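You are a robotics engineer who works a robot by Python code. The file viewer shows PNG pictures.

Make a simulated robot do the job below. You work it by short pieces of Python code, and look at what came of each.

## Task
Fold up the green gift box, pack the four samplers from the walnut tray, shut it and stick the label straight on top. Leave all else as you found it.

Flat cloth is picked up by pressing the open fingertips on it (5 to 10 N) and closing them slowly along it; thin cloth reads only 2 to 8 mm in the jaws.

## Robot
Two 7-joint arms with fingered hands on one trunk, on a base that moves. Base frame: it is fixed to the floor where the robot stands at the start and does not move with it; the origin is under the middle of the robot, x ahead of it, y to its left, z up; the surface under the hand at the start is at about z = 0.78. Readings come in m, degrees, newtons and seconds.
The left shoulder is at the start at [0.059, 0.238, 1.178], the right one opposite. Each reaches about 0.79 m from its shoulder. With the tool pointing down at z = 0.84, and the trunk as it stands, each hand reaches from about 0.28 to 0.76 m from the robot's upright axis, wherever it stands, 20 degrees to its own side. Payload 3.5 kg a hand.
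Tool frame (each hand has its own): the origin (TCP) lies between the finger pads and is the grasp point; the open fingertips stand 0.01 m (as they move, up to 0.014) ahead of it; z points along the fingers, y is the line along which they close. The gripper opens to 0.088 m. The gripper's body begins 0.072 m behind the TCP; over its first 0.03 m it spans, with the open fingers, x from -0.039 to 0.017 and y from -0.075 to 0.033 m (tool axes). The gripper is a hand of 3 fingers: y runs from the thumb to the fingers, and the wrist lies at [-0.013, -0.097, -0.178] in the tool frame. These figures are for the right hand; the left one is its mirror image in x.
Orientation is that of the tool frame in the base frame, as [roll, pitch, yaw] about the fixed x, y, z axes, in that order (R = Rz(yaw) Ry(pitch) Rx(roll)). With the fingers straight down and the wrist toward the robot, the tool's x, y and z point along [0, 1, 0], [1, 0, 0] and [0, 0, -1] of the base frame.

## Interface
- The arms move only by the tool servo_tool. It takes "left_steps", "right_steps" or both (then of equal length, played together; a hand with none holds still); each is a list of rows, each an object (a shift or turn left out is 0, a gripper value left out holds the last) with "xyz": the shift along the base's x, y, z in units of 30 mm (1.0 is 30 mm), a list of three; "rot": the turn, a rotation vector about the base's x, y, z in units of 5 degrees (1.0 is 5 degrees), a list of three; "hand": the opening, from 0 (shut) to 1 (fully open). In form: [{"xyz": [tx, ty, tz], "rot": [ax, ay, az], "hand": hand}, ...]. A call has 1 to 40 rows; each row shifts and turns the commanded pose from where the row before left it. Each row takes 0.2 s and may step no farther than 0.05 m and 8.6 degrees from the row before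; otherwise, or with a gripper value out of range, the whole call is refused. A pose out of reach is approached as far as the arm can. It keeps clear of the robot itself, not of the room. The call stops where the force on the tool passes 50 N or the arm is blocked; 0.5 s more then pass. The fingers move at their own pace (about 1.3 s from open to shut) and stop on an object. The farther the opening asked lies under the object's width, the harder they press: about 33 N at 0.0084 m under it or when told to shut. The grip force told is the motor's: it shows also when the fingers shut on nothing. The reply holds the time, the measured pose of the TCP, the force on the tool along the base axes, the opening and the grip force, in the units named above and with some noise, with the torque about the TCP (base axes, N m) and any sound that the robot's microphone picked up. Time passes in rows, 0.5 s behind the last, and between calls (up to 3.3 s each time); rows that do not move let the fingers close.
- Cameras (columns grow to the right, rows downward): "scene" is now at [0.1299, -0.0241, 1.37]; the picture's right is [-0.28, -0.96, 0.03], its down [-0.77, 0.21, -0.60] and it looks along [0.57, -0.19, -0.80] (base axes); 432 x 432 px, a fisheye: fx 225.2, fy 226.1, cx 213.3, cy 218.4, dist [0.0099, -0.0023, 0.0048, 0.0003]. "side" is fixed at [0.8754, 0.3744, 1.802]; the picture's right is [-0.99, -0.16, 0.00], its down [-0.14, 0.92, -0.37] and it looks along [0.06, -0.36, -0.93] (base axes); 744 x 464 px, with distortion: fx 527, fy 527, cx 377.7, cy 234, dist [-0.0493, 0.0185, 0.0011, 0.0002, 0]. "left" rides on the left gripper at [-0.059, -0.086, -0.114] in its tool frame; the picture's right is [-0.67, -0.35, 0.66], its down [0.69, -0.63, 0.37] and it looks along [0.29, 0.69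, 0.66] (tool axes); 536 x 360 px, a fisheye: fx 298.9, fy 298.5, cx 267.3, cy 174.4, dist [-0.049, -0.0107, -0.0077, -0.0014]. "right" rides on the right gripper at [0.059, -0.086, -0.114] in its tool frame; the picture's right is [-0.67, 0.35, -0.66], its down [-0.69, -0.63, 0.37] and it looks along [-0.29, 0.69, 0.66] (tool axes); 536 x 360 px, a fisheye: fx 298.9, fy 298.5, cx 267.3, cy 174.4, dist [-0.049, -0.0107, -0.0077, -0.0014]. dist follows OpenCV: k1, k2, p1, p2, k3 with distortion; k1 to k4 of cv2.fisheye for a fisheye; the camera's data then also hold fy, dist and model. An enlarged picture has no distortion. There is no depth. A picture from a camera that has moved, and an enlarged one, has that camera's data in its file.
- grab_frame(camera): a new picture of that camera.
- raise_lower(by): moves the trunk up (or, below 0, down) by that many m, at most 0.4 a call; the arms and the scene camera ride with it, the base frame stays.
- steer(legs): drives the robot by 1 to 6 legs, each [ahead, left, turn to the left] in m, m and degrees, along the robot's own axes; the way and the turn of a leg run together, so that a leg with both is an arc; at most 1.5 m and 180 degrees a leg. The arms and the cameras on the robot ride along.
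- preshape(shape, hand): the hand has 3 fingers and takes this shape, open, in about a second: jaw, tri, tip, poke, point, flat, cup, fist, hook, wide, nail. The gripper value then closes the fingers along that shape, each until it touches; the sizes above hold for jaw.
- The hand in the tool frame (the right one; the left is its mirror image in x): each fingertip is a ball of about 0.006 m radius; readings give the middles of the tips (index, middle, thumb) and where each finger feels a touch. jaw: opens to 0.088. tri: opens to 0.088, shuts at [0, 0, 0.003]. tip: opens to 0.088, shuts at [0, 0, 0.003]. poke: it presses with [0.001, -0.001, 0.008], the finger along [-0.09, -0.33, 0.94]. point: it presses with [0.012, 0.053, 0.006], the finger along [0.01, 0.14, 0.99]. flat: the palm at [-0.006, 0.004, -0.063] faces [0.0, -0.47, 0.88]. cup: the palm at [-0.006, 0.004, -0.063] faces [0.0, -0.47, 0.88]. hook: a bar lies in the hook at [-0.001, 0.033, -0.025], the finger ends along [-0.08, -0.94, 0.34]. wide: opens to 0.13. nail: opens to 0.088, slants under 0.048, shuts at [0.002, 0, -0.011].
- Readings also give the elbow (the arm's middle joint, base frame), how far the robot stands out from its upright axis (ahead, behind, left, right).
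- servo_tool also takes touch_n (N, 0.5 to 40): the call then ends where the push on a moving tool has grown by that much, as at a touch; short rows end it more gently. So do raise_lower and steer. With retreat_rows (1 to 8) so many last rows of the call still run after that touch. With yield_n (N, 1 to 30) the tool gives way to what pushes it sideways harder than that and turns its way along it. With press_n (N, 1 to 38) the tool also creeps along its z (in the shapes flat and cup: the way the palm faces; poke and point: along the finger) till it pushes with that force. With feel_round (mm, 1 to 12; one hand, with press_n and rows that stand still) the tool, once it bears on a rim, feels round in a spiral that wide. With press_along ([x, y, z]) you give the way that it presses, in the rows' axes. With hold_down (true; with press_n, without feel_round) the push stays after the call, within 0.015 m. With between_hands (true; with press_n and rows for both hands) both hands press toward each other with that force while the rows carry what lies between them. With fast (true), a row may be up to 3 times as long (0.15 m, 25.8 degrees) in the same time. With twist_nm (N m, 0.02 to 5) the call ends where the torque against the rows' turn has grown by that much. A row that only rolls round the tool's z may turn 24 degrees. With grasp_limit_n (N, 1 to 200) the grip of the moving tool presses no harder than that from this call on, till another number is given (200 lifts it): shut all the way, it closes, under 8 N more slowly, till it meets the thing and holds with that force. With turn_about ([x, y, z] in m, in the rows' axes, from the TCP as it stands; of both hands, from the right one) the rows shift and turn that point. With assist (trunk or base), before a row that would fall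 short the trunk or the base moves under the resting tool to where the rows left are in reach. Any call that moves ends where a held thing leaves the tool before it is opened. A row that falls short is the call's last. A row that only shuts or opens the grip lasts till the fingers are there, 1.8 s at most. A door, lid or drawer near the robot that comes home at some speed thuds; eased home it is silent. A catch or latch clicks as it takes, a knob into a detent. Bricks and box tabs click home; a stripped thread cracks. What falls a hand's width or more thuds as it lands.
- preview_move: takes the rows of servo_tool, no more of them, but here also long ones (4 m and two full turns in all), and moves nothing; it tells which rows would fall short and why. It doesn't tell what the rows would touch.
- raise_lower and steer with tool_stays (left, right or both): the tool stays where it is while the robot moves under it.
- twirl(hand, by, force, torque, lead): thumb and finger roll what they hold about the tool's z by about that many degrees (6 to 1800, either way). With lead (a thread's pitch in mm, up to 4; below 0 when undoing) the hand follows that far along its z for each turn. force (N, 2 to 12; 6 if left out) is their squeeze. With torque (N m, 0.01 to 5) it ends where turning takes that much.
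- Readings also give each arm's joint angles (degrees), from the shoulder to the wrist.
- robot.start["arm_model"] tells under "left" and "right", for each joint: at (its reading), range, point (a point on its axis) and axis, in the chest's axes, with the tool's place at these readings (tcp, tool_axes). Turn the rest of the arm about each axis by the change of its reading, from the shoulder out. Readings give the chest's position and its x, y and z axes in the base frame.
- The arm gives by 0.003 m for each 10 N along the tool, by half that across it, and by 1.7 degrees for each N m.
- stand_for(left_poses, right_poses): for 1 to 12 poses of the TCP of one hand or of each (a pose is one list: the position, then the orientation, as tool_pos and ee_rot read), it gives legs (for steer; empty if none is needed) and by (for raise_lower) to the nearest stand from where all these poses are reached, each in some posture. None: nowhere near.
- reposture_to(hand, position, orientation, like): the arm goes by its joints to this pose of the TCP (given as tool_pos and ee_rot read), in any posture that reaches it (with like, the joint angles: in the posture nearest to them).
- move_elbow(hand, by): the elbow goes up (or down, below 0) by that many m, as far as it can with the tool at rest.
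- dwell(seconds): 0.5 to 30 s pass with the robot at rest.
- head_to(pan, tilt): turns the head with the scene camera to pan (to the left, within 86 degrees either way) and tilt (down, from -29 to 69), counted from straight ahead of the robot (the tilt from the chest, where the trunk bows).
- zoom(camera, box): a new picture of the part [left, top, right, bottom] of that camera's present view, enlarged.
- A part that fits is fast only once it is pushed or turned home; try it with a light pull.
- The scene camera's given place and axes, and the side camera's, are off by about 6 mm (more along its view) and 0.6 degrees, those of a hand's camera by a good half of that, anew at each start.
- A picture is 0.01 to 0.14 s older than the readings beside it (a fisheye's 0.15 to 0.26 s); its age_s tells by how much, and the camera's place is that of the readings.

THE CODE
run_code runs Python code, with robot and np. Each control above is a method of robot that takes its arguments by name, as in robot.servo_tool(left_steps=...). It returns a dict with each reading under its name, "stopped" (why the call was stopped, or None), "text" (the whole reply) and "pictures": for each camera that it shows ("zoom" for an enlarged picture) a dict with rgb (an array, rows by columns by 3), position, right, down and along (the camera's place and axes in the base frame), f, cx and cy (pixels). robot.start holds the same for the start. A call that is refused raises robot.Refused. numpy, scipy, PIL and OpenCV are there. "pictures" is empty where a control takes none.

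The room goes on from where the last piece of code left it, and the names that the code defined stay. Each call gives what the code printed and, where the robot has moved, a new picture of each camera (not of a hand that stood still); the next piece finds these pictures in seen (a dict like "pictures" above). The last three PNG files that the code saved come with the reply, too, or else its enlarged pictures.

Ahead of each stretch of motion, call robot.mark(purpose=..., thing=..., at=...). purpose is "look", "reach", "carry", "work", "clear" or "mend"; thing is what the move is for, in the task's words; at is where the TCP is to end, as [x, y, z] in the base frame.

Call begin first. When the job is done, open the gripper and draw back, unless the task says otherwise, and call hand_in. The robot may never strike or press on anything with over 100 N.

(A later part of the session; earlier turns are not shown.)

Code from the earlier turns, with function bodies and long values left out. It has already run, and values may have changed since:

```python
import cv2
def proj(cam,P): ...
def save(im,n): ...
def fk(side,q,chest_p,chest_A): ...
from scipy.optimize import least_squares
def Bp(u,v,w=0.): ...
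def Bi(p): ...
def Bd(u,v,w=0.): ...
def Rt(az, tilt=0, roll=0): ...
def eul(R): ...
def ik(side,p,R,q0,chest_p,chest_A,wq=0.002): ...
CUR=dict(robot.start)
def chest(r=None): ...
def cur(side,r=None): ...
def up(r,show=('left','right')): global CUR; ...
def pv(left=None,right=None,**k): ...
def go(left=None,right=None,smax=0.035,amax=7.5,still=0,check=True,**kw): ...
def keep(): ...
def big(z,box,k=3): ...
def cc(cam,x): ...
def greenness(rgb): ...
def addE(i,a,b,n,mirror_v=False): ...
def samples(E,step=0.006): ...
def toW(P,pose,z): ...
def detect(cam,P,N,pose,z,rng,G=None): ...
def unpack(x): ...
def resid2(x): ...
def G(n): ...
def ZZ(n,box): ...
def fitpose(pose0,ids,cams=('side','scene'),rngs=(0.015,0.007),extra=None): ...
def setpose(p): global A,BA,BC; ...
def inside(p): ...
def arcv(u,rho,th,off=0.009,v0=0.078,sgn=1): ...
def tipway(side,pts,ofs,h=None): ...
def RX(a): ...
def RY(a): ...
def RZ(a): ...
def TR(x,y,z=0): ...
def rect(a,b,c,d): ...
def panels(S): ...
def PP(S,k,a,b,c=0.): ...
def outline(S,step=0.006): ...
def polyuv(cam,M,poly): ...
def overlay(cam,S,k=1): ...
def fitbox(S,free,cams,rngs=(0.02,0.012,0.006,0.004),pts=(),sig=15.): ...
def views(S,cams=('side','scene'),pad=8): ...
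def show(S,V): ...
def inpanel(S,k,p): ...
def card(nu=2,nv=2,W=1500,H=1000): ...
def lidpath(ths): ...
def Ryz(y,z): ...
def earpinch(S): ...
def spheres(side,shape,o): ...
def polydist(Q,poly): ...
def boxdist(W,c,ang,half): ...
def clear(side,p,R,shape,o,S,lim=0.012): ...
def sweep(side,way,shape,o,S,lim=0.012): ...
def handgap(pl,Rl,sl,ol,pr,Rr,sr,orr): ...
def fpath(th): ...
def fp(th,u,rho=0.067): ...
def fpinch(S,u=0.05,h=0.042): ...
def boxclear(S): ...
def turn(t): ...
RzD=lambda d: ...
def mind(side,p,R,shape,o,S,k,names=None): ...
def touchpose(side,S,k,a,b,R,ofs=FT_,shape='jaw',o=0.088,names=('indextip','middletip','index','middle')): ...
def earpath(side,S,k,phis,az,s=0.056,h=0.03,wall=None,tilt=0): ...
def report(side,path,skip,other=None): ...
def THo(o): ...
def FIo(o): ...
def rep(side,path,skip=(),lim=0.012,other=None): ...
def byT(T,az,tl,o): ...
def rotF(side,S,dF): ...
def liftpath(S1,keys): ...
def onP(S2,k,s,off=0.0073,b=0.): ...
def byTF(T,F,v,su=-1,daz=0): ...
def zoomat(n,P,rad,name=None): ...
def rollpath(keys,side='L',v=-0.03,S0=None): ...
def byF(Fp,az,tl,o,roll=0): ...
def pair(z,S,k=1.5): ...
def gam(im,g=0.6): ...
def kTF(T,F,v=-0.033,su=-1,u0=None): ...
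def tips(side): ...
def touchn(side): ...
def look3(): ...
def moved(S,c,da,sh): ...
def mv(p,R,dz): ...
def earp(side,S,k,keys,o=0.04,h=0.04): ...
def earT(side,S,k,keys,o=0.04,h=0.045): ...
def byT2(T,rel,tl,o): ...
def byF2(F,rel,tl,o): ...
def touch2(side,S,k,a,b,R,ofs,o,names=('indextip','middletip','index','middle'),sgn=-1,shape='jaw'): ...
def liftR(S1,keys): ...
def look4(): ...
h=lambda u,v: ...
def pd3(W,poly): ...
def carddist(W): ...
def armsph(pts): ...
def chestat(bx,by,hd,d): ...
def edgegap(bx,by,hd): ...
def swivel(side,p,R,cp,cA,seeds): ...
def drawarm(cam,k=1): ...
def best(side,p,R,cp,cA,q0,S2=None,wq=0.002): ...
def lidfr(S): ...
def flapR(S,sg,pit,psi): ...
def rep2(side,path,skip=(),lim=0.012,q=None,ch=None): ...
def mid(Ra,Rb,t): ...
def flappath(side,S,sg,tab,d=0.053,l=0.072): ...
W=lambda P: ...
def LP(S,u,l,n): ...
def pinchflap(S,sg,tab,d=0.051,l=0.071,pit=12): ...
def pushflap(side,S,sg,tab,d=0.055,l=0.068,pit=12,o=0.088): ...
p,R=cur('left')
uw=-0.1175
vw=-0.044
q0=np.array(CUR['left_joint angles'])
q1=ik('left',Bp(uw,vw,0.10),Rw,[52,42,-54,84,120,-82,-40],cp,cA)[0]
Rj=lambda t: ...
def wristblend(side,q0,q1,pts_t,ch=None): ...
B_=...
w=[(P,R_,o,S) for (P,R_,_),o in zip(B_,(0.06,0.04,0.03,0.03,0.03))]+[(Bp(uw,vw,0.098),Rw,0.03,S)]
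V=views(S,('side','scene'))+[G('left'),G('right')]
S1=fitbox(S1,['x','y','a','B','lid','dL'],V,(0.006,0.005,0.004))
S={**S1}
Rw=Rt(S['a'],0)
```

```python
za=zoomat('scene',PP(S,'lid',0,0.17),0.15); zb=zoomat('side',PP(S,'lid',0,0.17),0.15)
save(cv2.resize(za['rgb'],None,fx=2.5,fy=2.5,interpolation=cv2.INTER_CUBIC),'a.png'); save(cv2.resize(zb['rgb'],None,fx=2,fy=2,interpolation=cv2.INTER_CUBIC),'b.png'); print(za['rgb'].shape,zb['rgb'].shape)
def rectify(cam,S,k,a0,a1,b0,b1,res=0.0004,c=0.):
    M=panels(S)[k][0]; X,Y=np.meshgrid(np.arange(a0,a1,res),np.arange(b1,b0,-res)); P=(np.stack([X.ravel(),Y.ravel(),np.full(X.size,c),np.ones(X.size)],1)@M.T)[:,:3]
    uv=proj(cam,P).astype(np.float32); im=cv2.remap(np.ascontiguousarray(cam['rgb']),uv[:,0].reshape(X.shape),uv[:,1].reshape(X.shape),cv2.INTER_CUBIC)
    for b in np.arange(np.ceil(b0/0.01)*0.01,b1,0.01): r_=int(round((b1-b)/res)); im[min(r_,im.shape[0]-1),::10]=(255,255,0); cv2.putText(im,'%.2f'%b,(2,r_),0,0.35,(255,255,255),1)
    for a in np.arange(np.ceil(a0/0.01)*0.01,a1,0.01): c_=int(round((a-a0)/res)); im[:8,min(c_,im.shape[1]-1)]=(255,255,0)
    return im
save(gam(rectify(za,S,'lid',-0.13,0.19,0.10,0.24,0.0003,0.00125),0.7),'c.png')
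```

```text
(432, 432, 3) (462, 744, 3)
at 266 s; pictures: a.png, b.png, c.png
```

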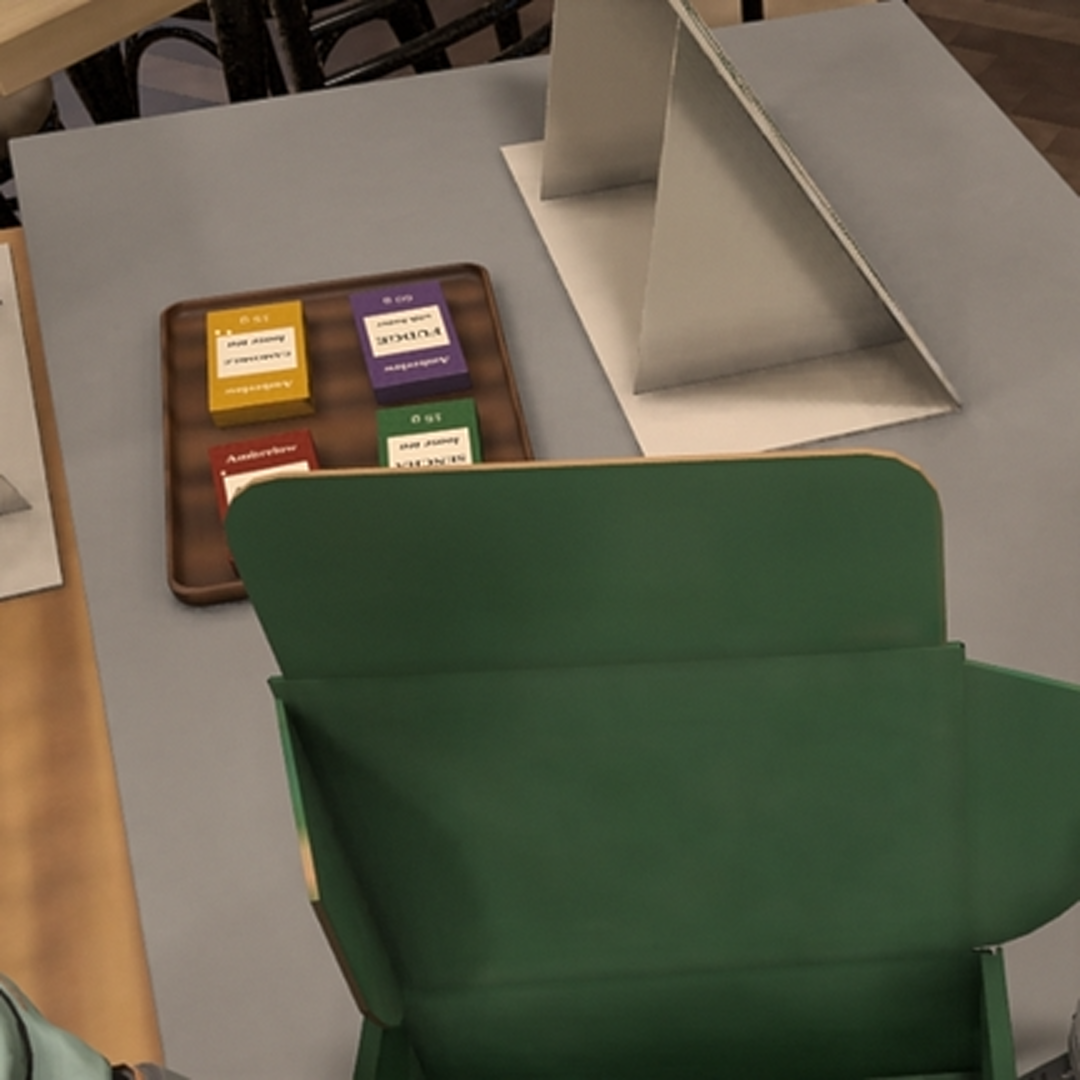

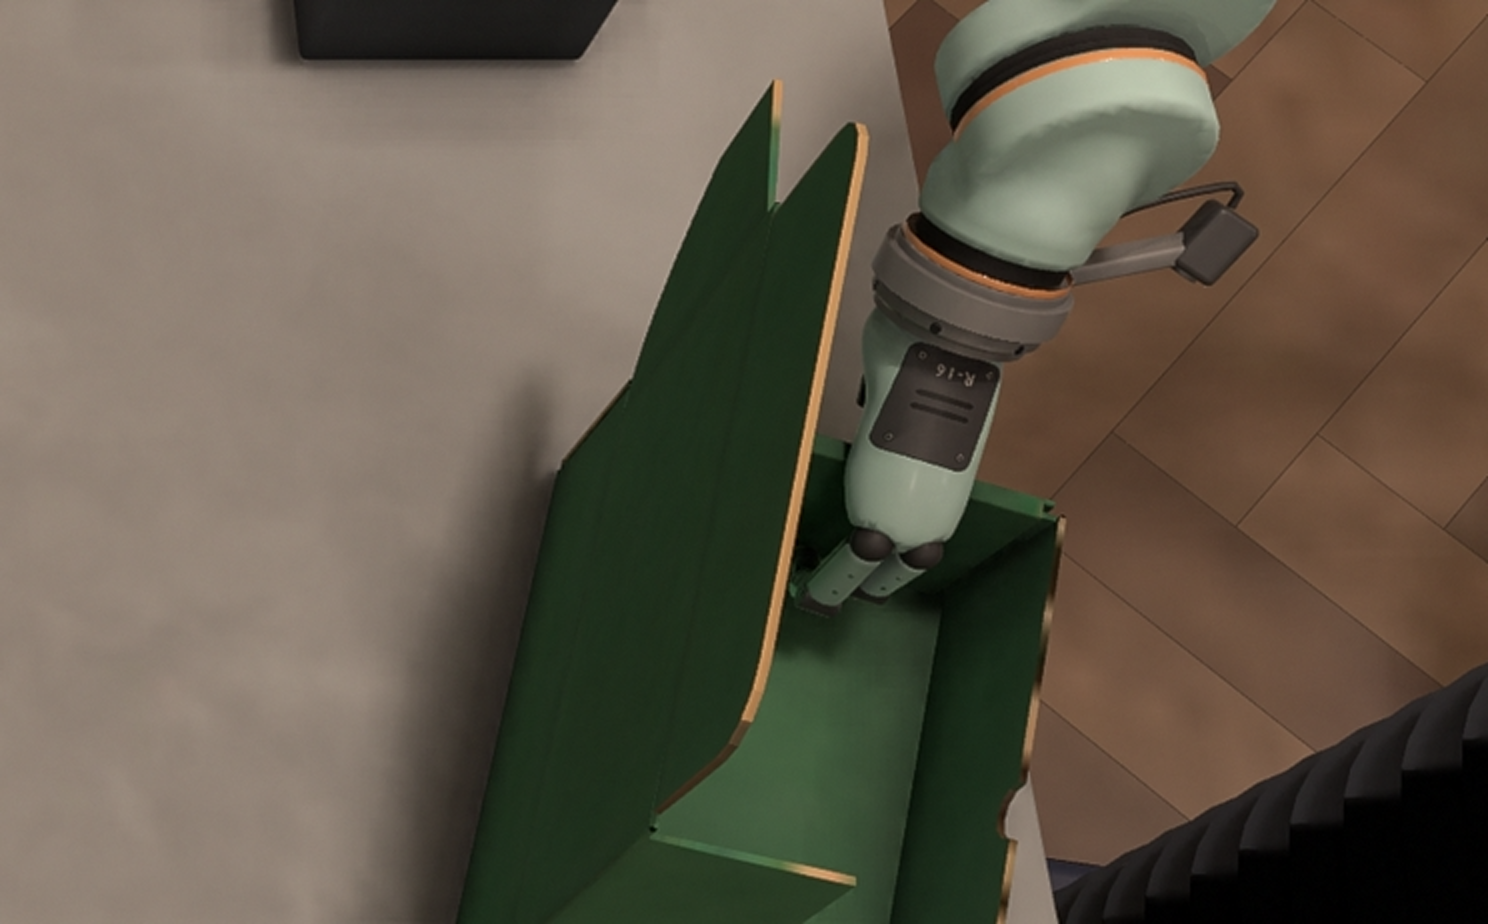

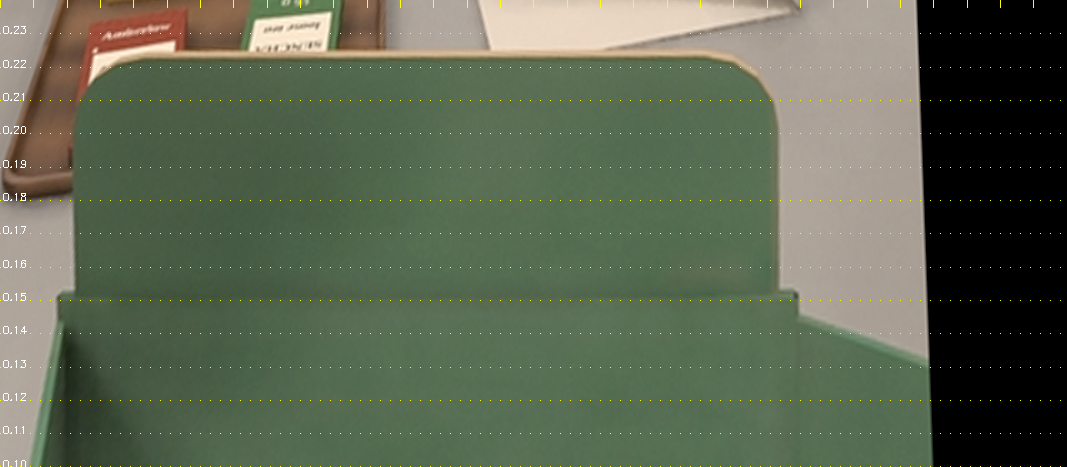

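```python
if 'panels0' not in globals(): panels0=panels
def panels(S):
    P=dict(panels0(S)); M,poly=P['lid']; P['lid']=(M,[(a,b+0.002 if b>0.1 else b) for a,b in poly])
    M2,poly=P['tuck']; M2=M2.copy(); M2[:3,3]+=M[:3,1]*0.002; P['tuck']=(M2,poly); return P
HV_=S['a']+90; B0=S['B']-90
TP=[]
for th,la,tl in [(0,S['lid']+B0,0),(12,4,27),(28,2,41),(48,-6,50),(70,-16,57),(90,-25,62),(104,-32,65)]:
    S2={**S,'tuck':th,'lid':la-B0}; R=Rt(HV_,tl); TP.append((PP(S2,'tuck',0.01,0.054)-R@np.array([0,0,0.003]),R,0.0,S2))
cp,cA=chest(); p,R=cur('right'); pu=p+[0,0,0.10]; q0=ik('right',pu,R,CUR['right_joint angles'],cp,cA)[0]
ptop=TP[0][0]+[0,0,0.04]
for seed in ([80,10,-20,100,0,-135,0],[90,30,-60,95,-20,-120,40],[95,40,-90,90,-40,-100,70]):
    q1=ik('right',ptop,TP[0][1],seed,cp,cA)[0]; print(q0.round(0),q1.round(0)); 
q1=ik('right',ptop,TP[0][1],[90,30,-60,95,-20,-120,40],cp,cA)[0]
B_=wristblend('right',q0,q1,[(Bp(0.1,-0.025,0.16),0.17),(Bp(0.075,-0.02,0.21),0.36),(Bp(0.05,-0.005,0.27),0.57),(Bp(0.025,0.025,0.32),0.8)])
for b in B_: print(b[2].round(0),eul(b[1]))
w=[(pu,R,0.03,S)]+[(P,R_,0.035,S) for P,R_,_ in B_]+[(ptop,TP[0][1],0.035,S)]
rep2('right',w+TP)
```

```text
[ 106.   54. -125.  106.  -38.   15.  117.] [  75.  -22.   16.   84.   15. -137.   65.]
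[ 106.   54. -125.  106.  -38.   15.  117.] [  74.  -21.   15.   84.   17. -138.   66.]
[ 106.   54. -125.  106.  -38.   15.  117.] [  74.  -19.   12.   84.   22. -141.   70.]
[  97.   68. -115.  121.  -29.  -11.  109.] [160.56503422  12.78724431 159.41657356]
[ 77.  70. -93. 132. -18. -40.  99.] [141.04728966  22.43718981 141.86194297]
[ 46.  48. -57. 134.  -7. -72.  88.] [123.60792651  11.1842191  113.1647918 ]
[  40.   -5.  -23.  124.    6. -107.   76.] [143.49023536 -19.47244642  84.77659654]
T [ 0.133 -0.027  0.11 ] o 0.03 ik 0.0 [ 106.   54. -125.  106.  -38.   15.  117.] elb [ 0.31 -0.37  1.27] {} 0.164
T [ 0.122 -0.027  0.151] o 0.035 ik 0.0 [ 100.   67. -118.  121.  -37.  -12.  119.] elb [ 0.28 -0.43  1.26] {} 0.178
T [ 0.093 -0.023  0.195] o 0.035 ik 0.0 [  93.   68. -112.  131.  -26.  -48.  117.] elb [ 0.28 -0.44  1.23] {} 0.188
T [ 0.06  -0.013  0.25 ] o 0.035 ik 0.0 [ 78.  56. -92. 135.  -2. -91. 124.] elb [ 0.3  -0.41  1.16] {} 0.209
T [0.021 0.007 0.306] o 0.035 ik 0.0 [  75.   39.  -61.  126.   51. -126.  146.] elb [ 0.33 -0.34  1.13] {} 0.209
T [0.01  0.062 0.326] o 0.035 ik 0.0 [  88.   28.  -49.   84.   92. -129.  116.] elb [ 0.36 -0.27  1.18] {} 0.224
T [0.01  0.08  0.286] o 0.0 ik 0.0 [  84.   28.  -50.   86.   86. -125.  115.] elb [ 0.36 -0.27  1.15] {'index/tuck': 2, 'indextip/tuck': -3, 'middle/tuck': 2, 'middletip/tuck': -3, 'thumb/tuck': 5, 'thumbtip/tuck': -2} 0.205
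T [0.01  0.046 0.28 ] o 0.0 ik 0.0 [  78.   29.  -59.  109.   63. -135.  133.] elb [ 0.35 -0.29  1.12] {'index/tuck': -1, 'indextip/tuck': -3, 'middle/tuck': -1, 'middletip/tuck': -3, 'thumb/tuck': 8, 'thumbtip/tuck': -2} 0.166
T [0.01  0.04  0.274] o 0.0 ik 0.0 [  76.   29.  -68.  113.   49. -138.  140.] elb [ 0.34 -0.29  1.11] {'index/tuck': -1, 'indextip/tuck': -3, 'middle/tuck': -1, 'middletip/tuck': -3, 'thumb/tuck': 8, 'thumbtip/tuck': -2} 0.146
T [0.01  0.052 0.266] o 0.0 ik 0.0 [  77.   29.  -76.  111.   38. -135.  143.] elb [ 0.34 -0.29  1.11] {'index/tuck': 0, 'indextip/tuck': -3, 'middle/tuck': 0, 'middletip/tuck': -3, 'thumb/tuck': 7, 'thumbtip/tuck': -2} 0.128
T [0.01  0.071 0.252] o 0.0 ik 0.0 [  78.   29.  -83.  106.   29. -131.  147.] elb [ 0.35 -0.28  1.11] {'index/tuck': 1, 'indextip/tuck': -3, 'middle/tuck': 1, 'middletip/tuck': -3, 'thumb/tuck': 6, 'thumbtip/tuck': -2} 0.105
T [0.01  0.088 0.234] o 0.0 ik 0.0 [  78.   28.  -89.   99.   23. -128.  151.] elb [ 0.35 -0.28  1.11] {'index/tuck': 3, 'indextip/tuck': -3, 'middle/tuck': 3, 'middletip/tuck': -3, 'thumb/tuck': 4, 'thumbtip/tuck': -3} 0.084
T [0.01  0.103 0.219] o 0.0 ik 0.0 [  78.   26.  -92.   94.   19. -126.  154.] elb [ 0.34 -0.27  1.1 ] {'index/tuck': 4, 'indextip/tuck': -3, 'middle/tuck': 4, 'middletip/tuck': -3, 'thumb/tuck': 3, 'thumbtip/tuck': -3} 0.071
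at 266 s; pictures: none, as the robot has not moved
```

```python
off=np.array([0,0,0.009])
ww=[(p+off*0.7,R,0.03/0.088,2)]+[(P+off,R_,o/0.088) for P,R_,o,_ in w]
sweep('right',W(w)[0:],'jaw',0.035,{**S},0.004) if False else None
for i in range(1,len(w)):
    for t in (0.33,0.66): print(i,{a+'/'+b:round(v*1000) for (a,b),v in clear('right',w[i-1][0]*(1-t)+w[i][0]*t,mid(w[i-1][1],w[i][1],t),'jaw',0.035,S,0.015).items()},end=' ')
robot.mark(purpose='reach',thing='tuck flap of the gift box',at=TP[0][0].tolist())
r=go(right=ww,smax=0.035,amax=8)
print(Bi(ptop).round(4))
V=views(S,('side','scene'))+[G('right')]; S1=fitbox(S,['x','y','a','lid','tuck'],V,(0.008,0.005,0.004))
save(overlay(V[0],S1,1.5),'a.png');save(overlay(V[2],S1,2),'c.png')
```

```text
1 {} 1 {} 2 {} 2 {} 3 {} 3 {} 4 {} 4 {} 5 {} 5 {} t 272.0 stopped: None
   left_still pressing with : 32
   left_touch : [[-0.0057, 0.0011, 0.0048], [0.0114, 0.0, 0.0018], [0.0, -0.0099, 0.0032]]
   right joints allow a turn about the tool's z of : [70.0, -130.0]
   right [0.5677, -0.0313, 1.1028] box [0.0133 0.0852 0.3228] rot [179.8, 0.0, 80.0] F [0.2, -0.5, 0.0] open 0.0339 grip 0.1 q [89.0, 30.5, -51.4, 87.5, 93.1, -127.4, 117.7]
[0.01   0.0856 0.3272]
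{'x': 0.4854, 'y': -0.0027, 'a': -99.9, 'lid': -1.5, 'tuck': -2.2} sd [0.  0.  0.  0.2 0.5] n 519 med 0.43
at 272 s; pictures: scene, right, side, a.png, c.png
```

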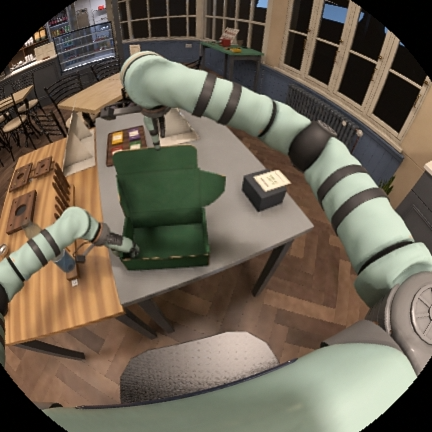

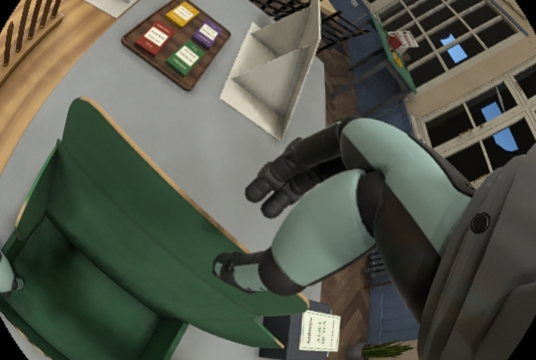

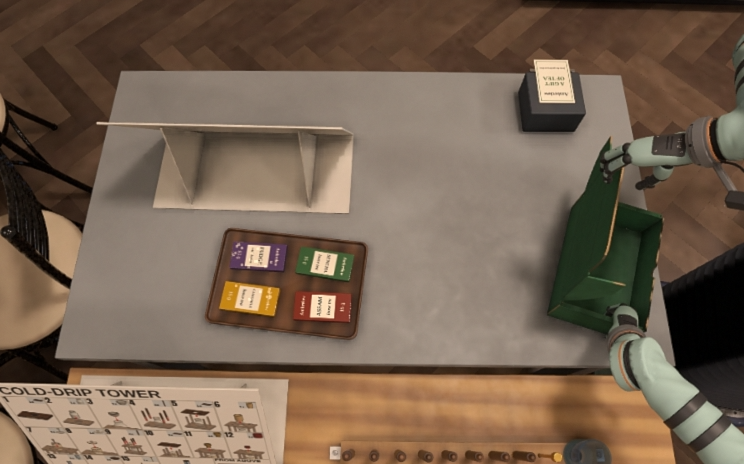

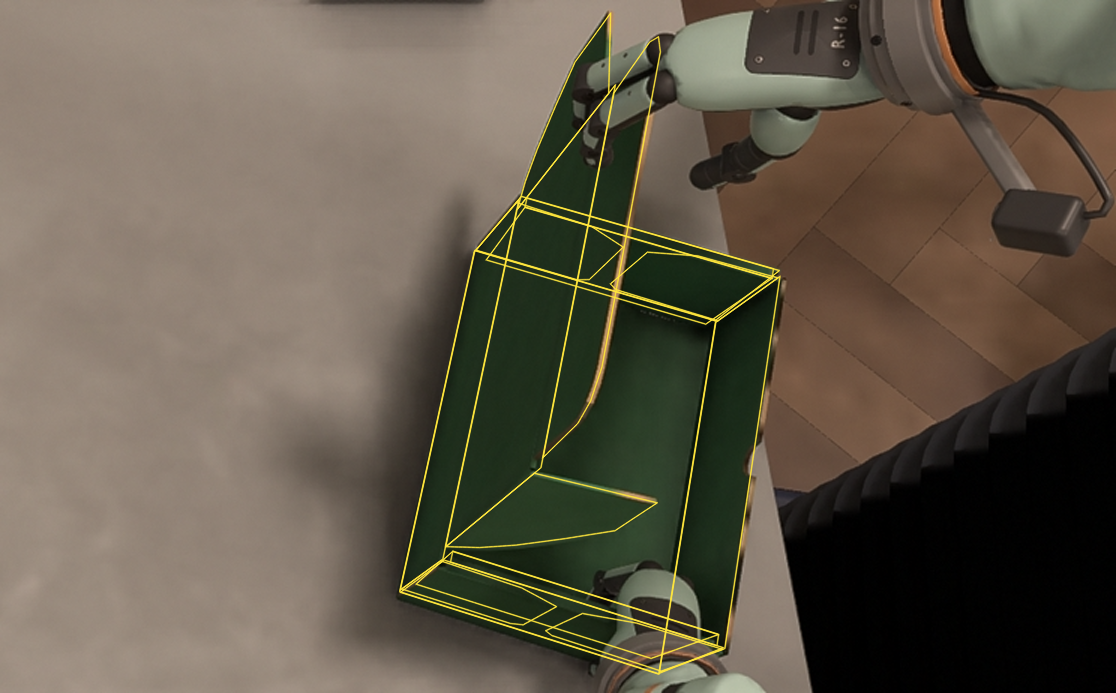

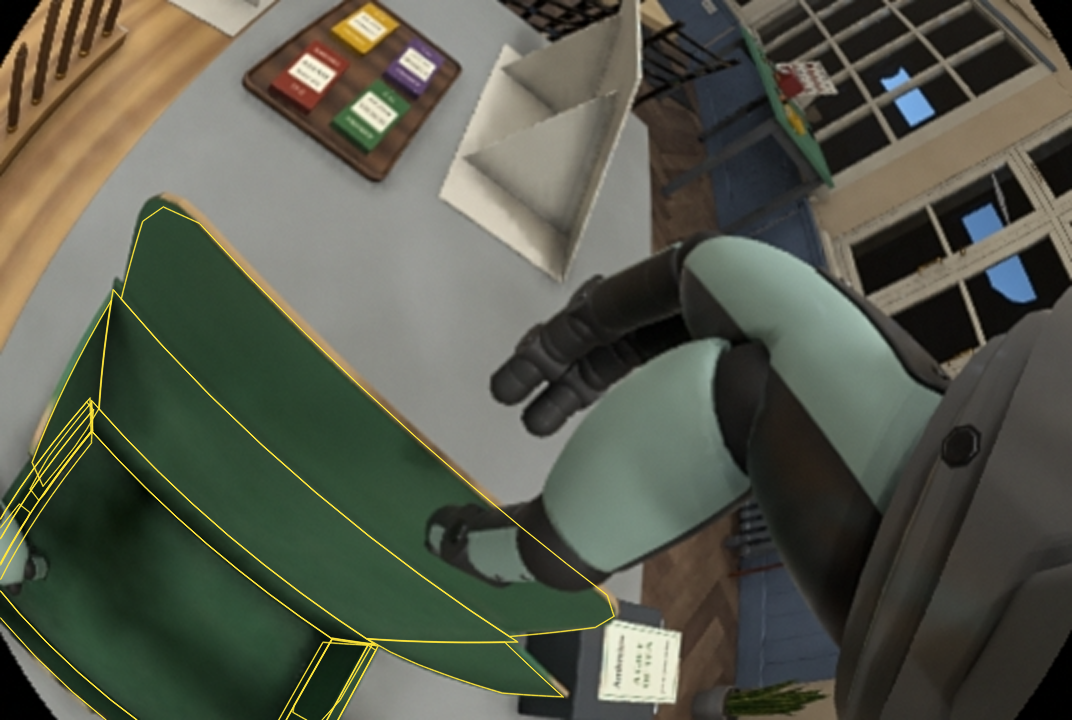

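```python
ztray2=zoomat('right',(1.1,0.12,0.79),0.19)
pv(right=W(TP))
r=go(right=[(TP[0][0],TP[0][1],0.018/0.088,3),(None,None,0.0,1)],smax=0.018,amax=6,grasp_limit_n=18)
print(CUR['right_fingertips'])
robot.mark(purpose='work',thing='tuck flap of the gift box',at=TP[-1][0].tolist())
if CUR['right_grip_force']>5 and CUR['right_opening']<0.005:
    r=go(right=[(p,R,None) for p,R,_,_ in TP[1:4]],smax=0.012,amax=6)
    S2=TP[3][3]; V=views(S2,('side','scene'))+[G('right')]; S1=fitbox(S2,['x','y','a','lid','tuck'],V,(0.012,0.008,0.005,0.004))
    save(overlay(V[0],S1,1.5),'a.png');save(overlay(V[2],S1,2),'b.png'); print(CUR['right_fingertips'])
```

```text
every row is in reach
right fingertips at the last pose, as now bent (base frame): [[0.598, -0.029, 1.023], [0.597, -0.043, 1.023], [0.577, -0.03, 0.981]]
t 274.3 stopped: None
   left_still pressing with : 32
   left_touch : [[-0.0064, 0.0006, 0.0053], [0.0103, -0.0002, 0.0015], [0.0001, -0.0101, 0.0029]]
   right_touch : [[0.0056, 0.0008, 0.0028], [-0.0084, 0.0005, 0.0026], [-0.0002, -0.0023, 0.0019]]
   right joints allow a turn about the tool's z of : [70.0, -130.0]
   right [0.567, -0.0289, 1.0659] box [0.011  0.0841 0.2859] rot [179.8, 0.0, 80.0] F [0.1, 0.5, -0.2] open 0.0003 grip 17.6 q [85.2, 29.7, -53.0, 88.8, 88.0, -124.0, 117.2]
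[[0.0048, 0.0039, 0.0025], [-0.0091, 0.0052, 0.0023], [0.0002, -0.007, 0.0015]]
t 276.6 stopped: None
   left_still pressing with : 32
   left_touch : [[-0.0065, 0.0006, 0.0053], [0.0103, -0.0014, 0.0025], [-0.0004, -0.0106, 0.0027]]
   right_touch : [[0.0038, 0.004, 0.0018], [-0.0068, 0.0032, 0.0035], [0.0005, -0.0002, 0.0018]]
   right joints allow a turn about the tool's z of : [60.0, -130.0]
   right [0.5359, -0.022, 1.0566] box [0.0097 0.0523 0.2766] rot [129.8, -0.2, 79.7] F [-1.8, -0.7, 12.1] open 0.0005 grip 18.1 q [79.4, 29.5, -77.7, 112.3, 42.6, -138.9, 147.5]
{'x': 0.4867, 'y': -0.001, 'a': -99.5, 'lid': 1.0, 'tuck': 23.9} sd [0.  0.  0.  0.1 0.4] n 484 med 0.73
[[0.0031, 0.0071, 0.0034], [-0.0071, 0.0059, 0.0042], [0.0003, -0.0034, 0.0012]]
at 277 s; pictures: scene, right, side, a.png, b.png
```

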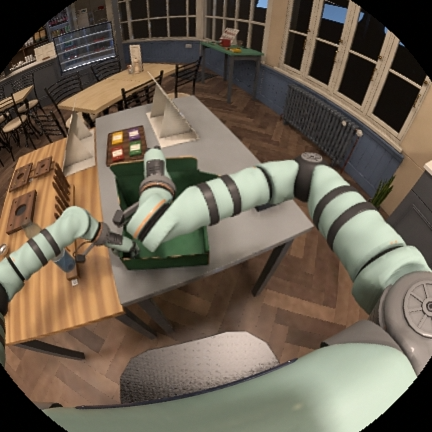

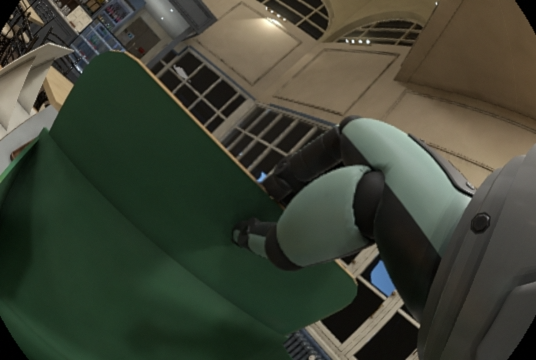

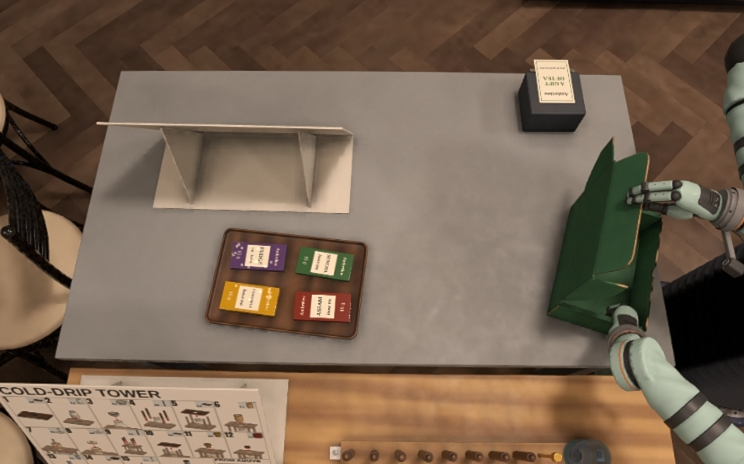

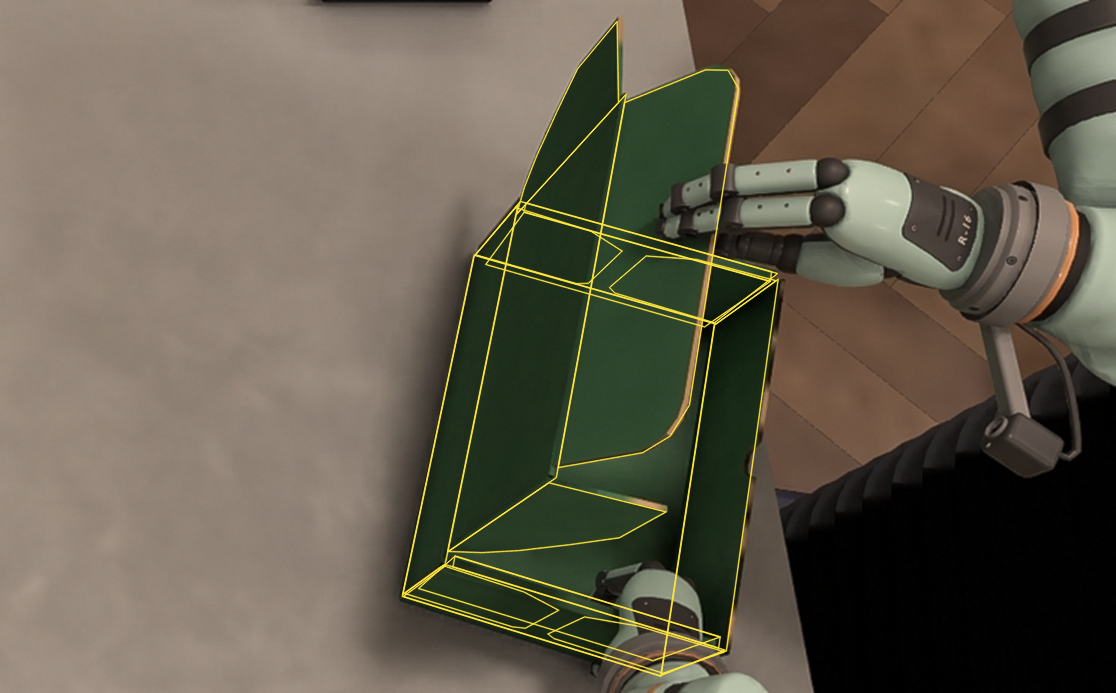

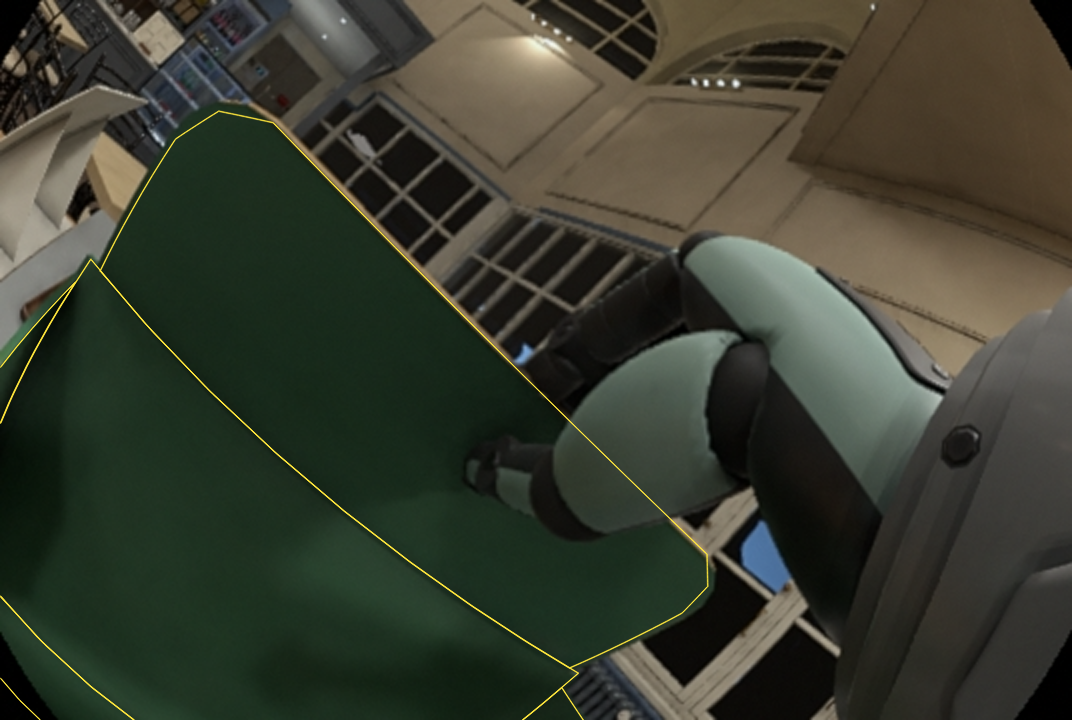

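```python
p,R=cur('right'); c=p+R@np.array([0,0.002,0.003]); sN=inpanel(S1,'tuck',c); print(sN, (p-TP[3][0]).round(4))
dlt=p-TP[3][0]; S.update(x=S1['x'],y=S1['y'],a=S1['a'])
TP2=[]
for th,la,tl in [(45,-6,52),(66,-15,57),(85,-24,61)]:
    S2={**S,'tuck':th,'lid':la-B0}; R=Rt(HV_,tl); TP2.append((PP(S2,'tuck',sN[0],sN[1])-R@np.array([0,0.001,0.003]),R,0.0,S2))
rep2('right',TP2)
r=go(right=[(p_+dlt,R_,None) for p_,R_,_,_ in TP2],smax=0.012,amax=6)
S2=TP2[-1][3]; V=views(S2,('side','scene'))+[G('right')]; S1=fitbox(S2,['x','y','a','lid','tuck'],V,(0.012,0.008,0.005,0.004))
save(overlay(V[0],S1,1.5),'a.png');save(overlay(V[2],S1,2),'b.png'); print(CUR['right_fingertips'])
p,R=cur('right'); print(inpanel(S1,'tuck',p+R@np.array([0,0.0,0.003])),(p-TP2[-1][0]).round(4))
```

```text
[ 0.01262618  0.04968986 -0.0022641 ] [-0.0027  0.0008  0.0051]
T [0.01  0.057 0.263] o 0.0 ik 0.0 [  80.   30.  -81.  110.   40. -136.  148.] elb [ 0.35 -0.28  1.12] {'index/tuck': -3, 'indextip/tuck': -4, 'middle/tuck': -3, 'middletip/tuck': -4, 'thumb/tuck': 10, 'thumbtip/tuck': -1} 0.121
T [0.009 0.073 0.251] o 0.0 ik 0.0 [  81.   29.  -86.  105.   33. -133.  151.] elb [ 0.35 -0.28  1.12] {'index/tuck': 0, 'indextip/tuck': -3, 'middle/tuck': -1, 'middletip/tuck': -4, 'thumb/tuck': 7, 'thumbtip/tuck': -1} 0.103
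T [0.009 0.091 0.236] o 0.0 ik 0.0 [  81.   28.  -91.  100.   28. -129.  154.] elb [ 0.35 -0.27  1.12] {'index/tuck': 1, 'indextip/tuck': -3, 'middle/tuck': 1, 'middletip/tuck': -4, 'thumb/tuck': 5, 'thumbtip/tuck': -2} 0.085
t 278.0 stopped: None
   left_still pressing with : 32
   left_touch : [[-0.0056, 0.0005, 0.0055], [0.0108, -0.0006, 0.0006], [-0.0003, -0.0097, 0.0031]]
   right_touch : [[0.0044, 0.0019, 0.0031], [-0.0098, 0.0021, 0.0036], [-0.0003, -0.0014, 0.0015]]
   right joints allow a turn about the tool's z of : [70.0, -130.0]
   right [0.5751, -0.0285, 1.024] box [0.0092 0.092  0.244 ] rot [119.1, 0.3, 80.0] F [-1.9, -2.5, 6.8] open 0.0 grip 18.3 q [78.8, 28.0, -87.7, 100.6, 24.3, -128.7, 149.5]
{'x': 0.487, 'y': -0.0009, 'a': -99.9, 'lid': -24.5, 'tuck': 83.5} sd [0.  0.  0.1 0.1 0.2] n 438 med 0.71
[[0.0046, 0.005, 0.0034], [-0.0103, 0.0051, 0.0022], [-0.0007, -0.0049, 0.0017]]
[0.01213213 0.05248128 0.00145951] [-0.0009  0.0002  0.0021]
at 278 s; pictures: scene, right, side, a.png, b.png
```

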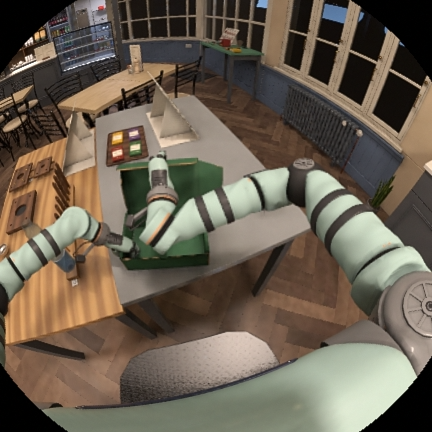

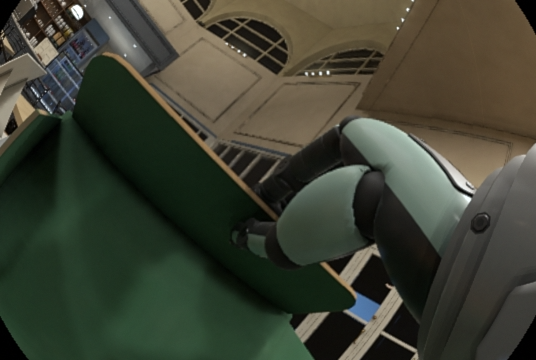

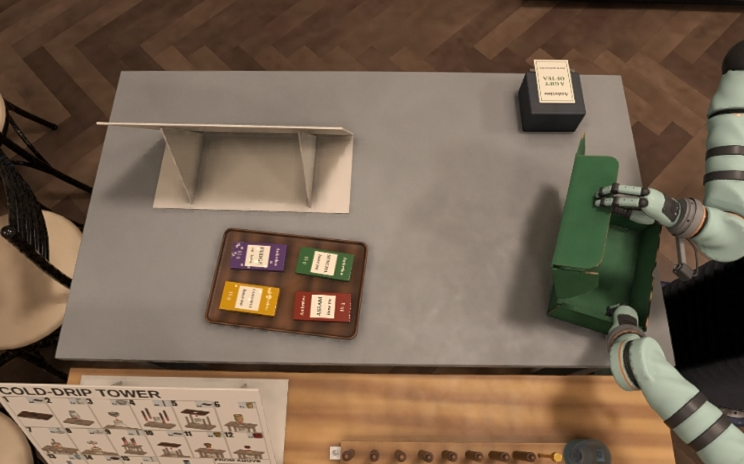

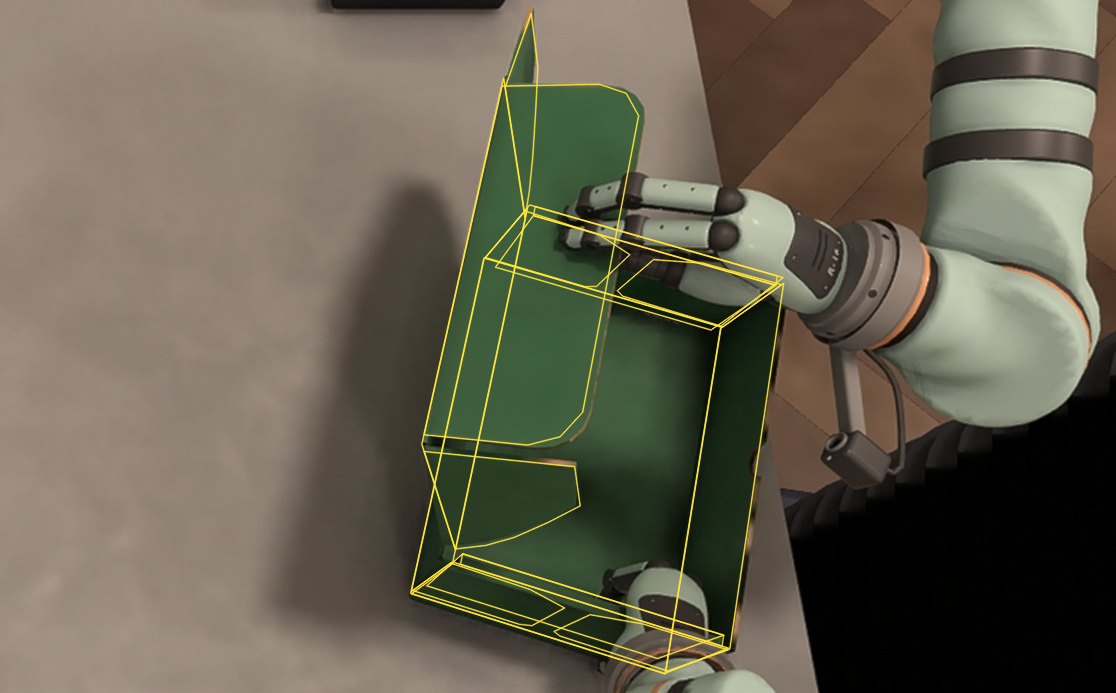

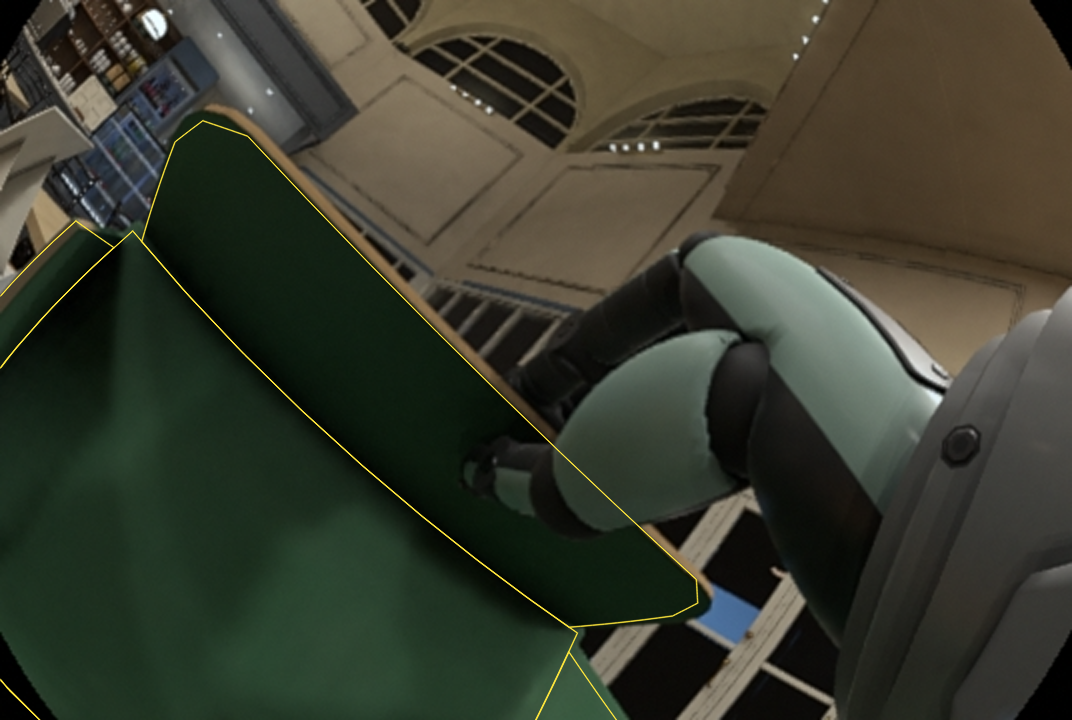

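```python
S.update(x=S1['x'],y=S1['y'],a=S1['a'])
def tpose(th,la,tl,s=0.0525): 
    S2={**S,'tuck':th,'lid':la-B0}; R=Rt(HV_,tl); return (PP(S2,'tuck',0.012,s)-R@np.array([0,0.0,0.003]),R,0.0,S2)
a_=tpose(103,-33,65)
r=go(right=[(a_[0],a_[1],None)],smax=0.012,amax=6,still=3)
S2=a_[3]; V=views(S2,('side','scene'))+[G('right')]; S1=fitbox(S2,['x','y','a','lid','tuck'],V,(0.008,0.005,0.004))
Sr={**S,'tuck':60,'lid':-19,'dR':0}
b_=tpose(75,-22,60,0.056); cpos=tpose(60,-19,55,0.098)
Rf=flapR(Sr,1,12,10); pf=LP(Sr,0.205,0.073,0.004)
cp,cA=chest(); q0=ik('right',cpos[0],cpos[1],CUR['right_joint angles'],cp,cA)[0]
for seed in ([40,35,-30,80,130,-45,10],[70,40,-80,100,60,-60,80],[80,45,-100,100,20,-50,110]):
    q1=ik('right',pf,Rf,seed,cp,cA)[0]; print(q0.round(0),q1.round(0),fk('right',q1,cp,cA)[2][3].round(2))
```

```text
t 279.3 stopped: None
   left_mean force : [-2.11, 1.93, 33.08]
   left_still pressing with : 32
   left_touch : [[-0.0057, 0.001, 0.0057], [0.0104, -0.0005, 0.0011], [-0.0004, -0.0108, 0.0033]]
   right_mean force : [-0.59, -2.64, 4.97]
   right_touch : [[0.009, 0.0006, 0.003], [-0.01, 0.0007, 0.0026], [0.0009, -0.0026, 0.002]]
   right joints allow a turn about the tool's z of : [70.0, -130.0]
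   right [0.5928, -0.0326, 1.0055] box [0.0101 0.1102 0.2255] rot [115.1, 0.0, 79.7] F [-1.1, -3.0, 3.4] open 0.0 grip 17.9 q [76.9, 26.1, -90.1, 93.6, 16.6, -124.9, 151.2]
{'x': 0.4877, 'y': 0.0016, 'a': -99.8, 'lid': -33.1, 'tuck': 105.8} sd [0.  0.  0.1 0.1 0.2] n 393 med 0.32
[  78.   29.  -75.  111.   34. -135.  141.] [ 19.  42. -10.  99.  82. -44.  80.] [ 0.14 -0.43  0.96]
[  78.   29.  -75.  111.   34. -135.  141.] [ 35.  68. -48. 100.  72. -10.  98.] [ 0.17 -0.5   1.08]
[  78.   29.  -75.  111.   34. -135.  141.] [ 42.  71. -59. 100.  38.  -4. 133.] [ 0.19 -0.5   1.1 ]
at 279 s; pictures: scene, right, side, 959_zoom.png, 961_zoom.png
```

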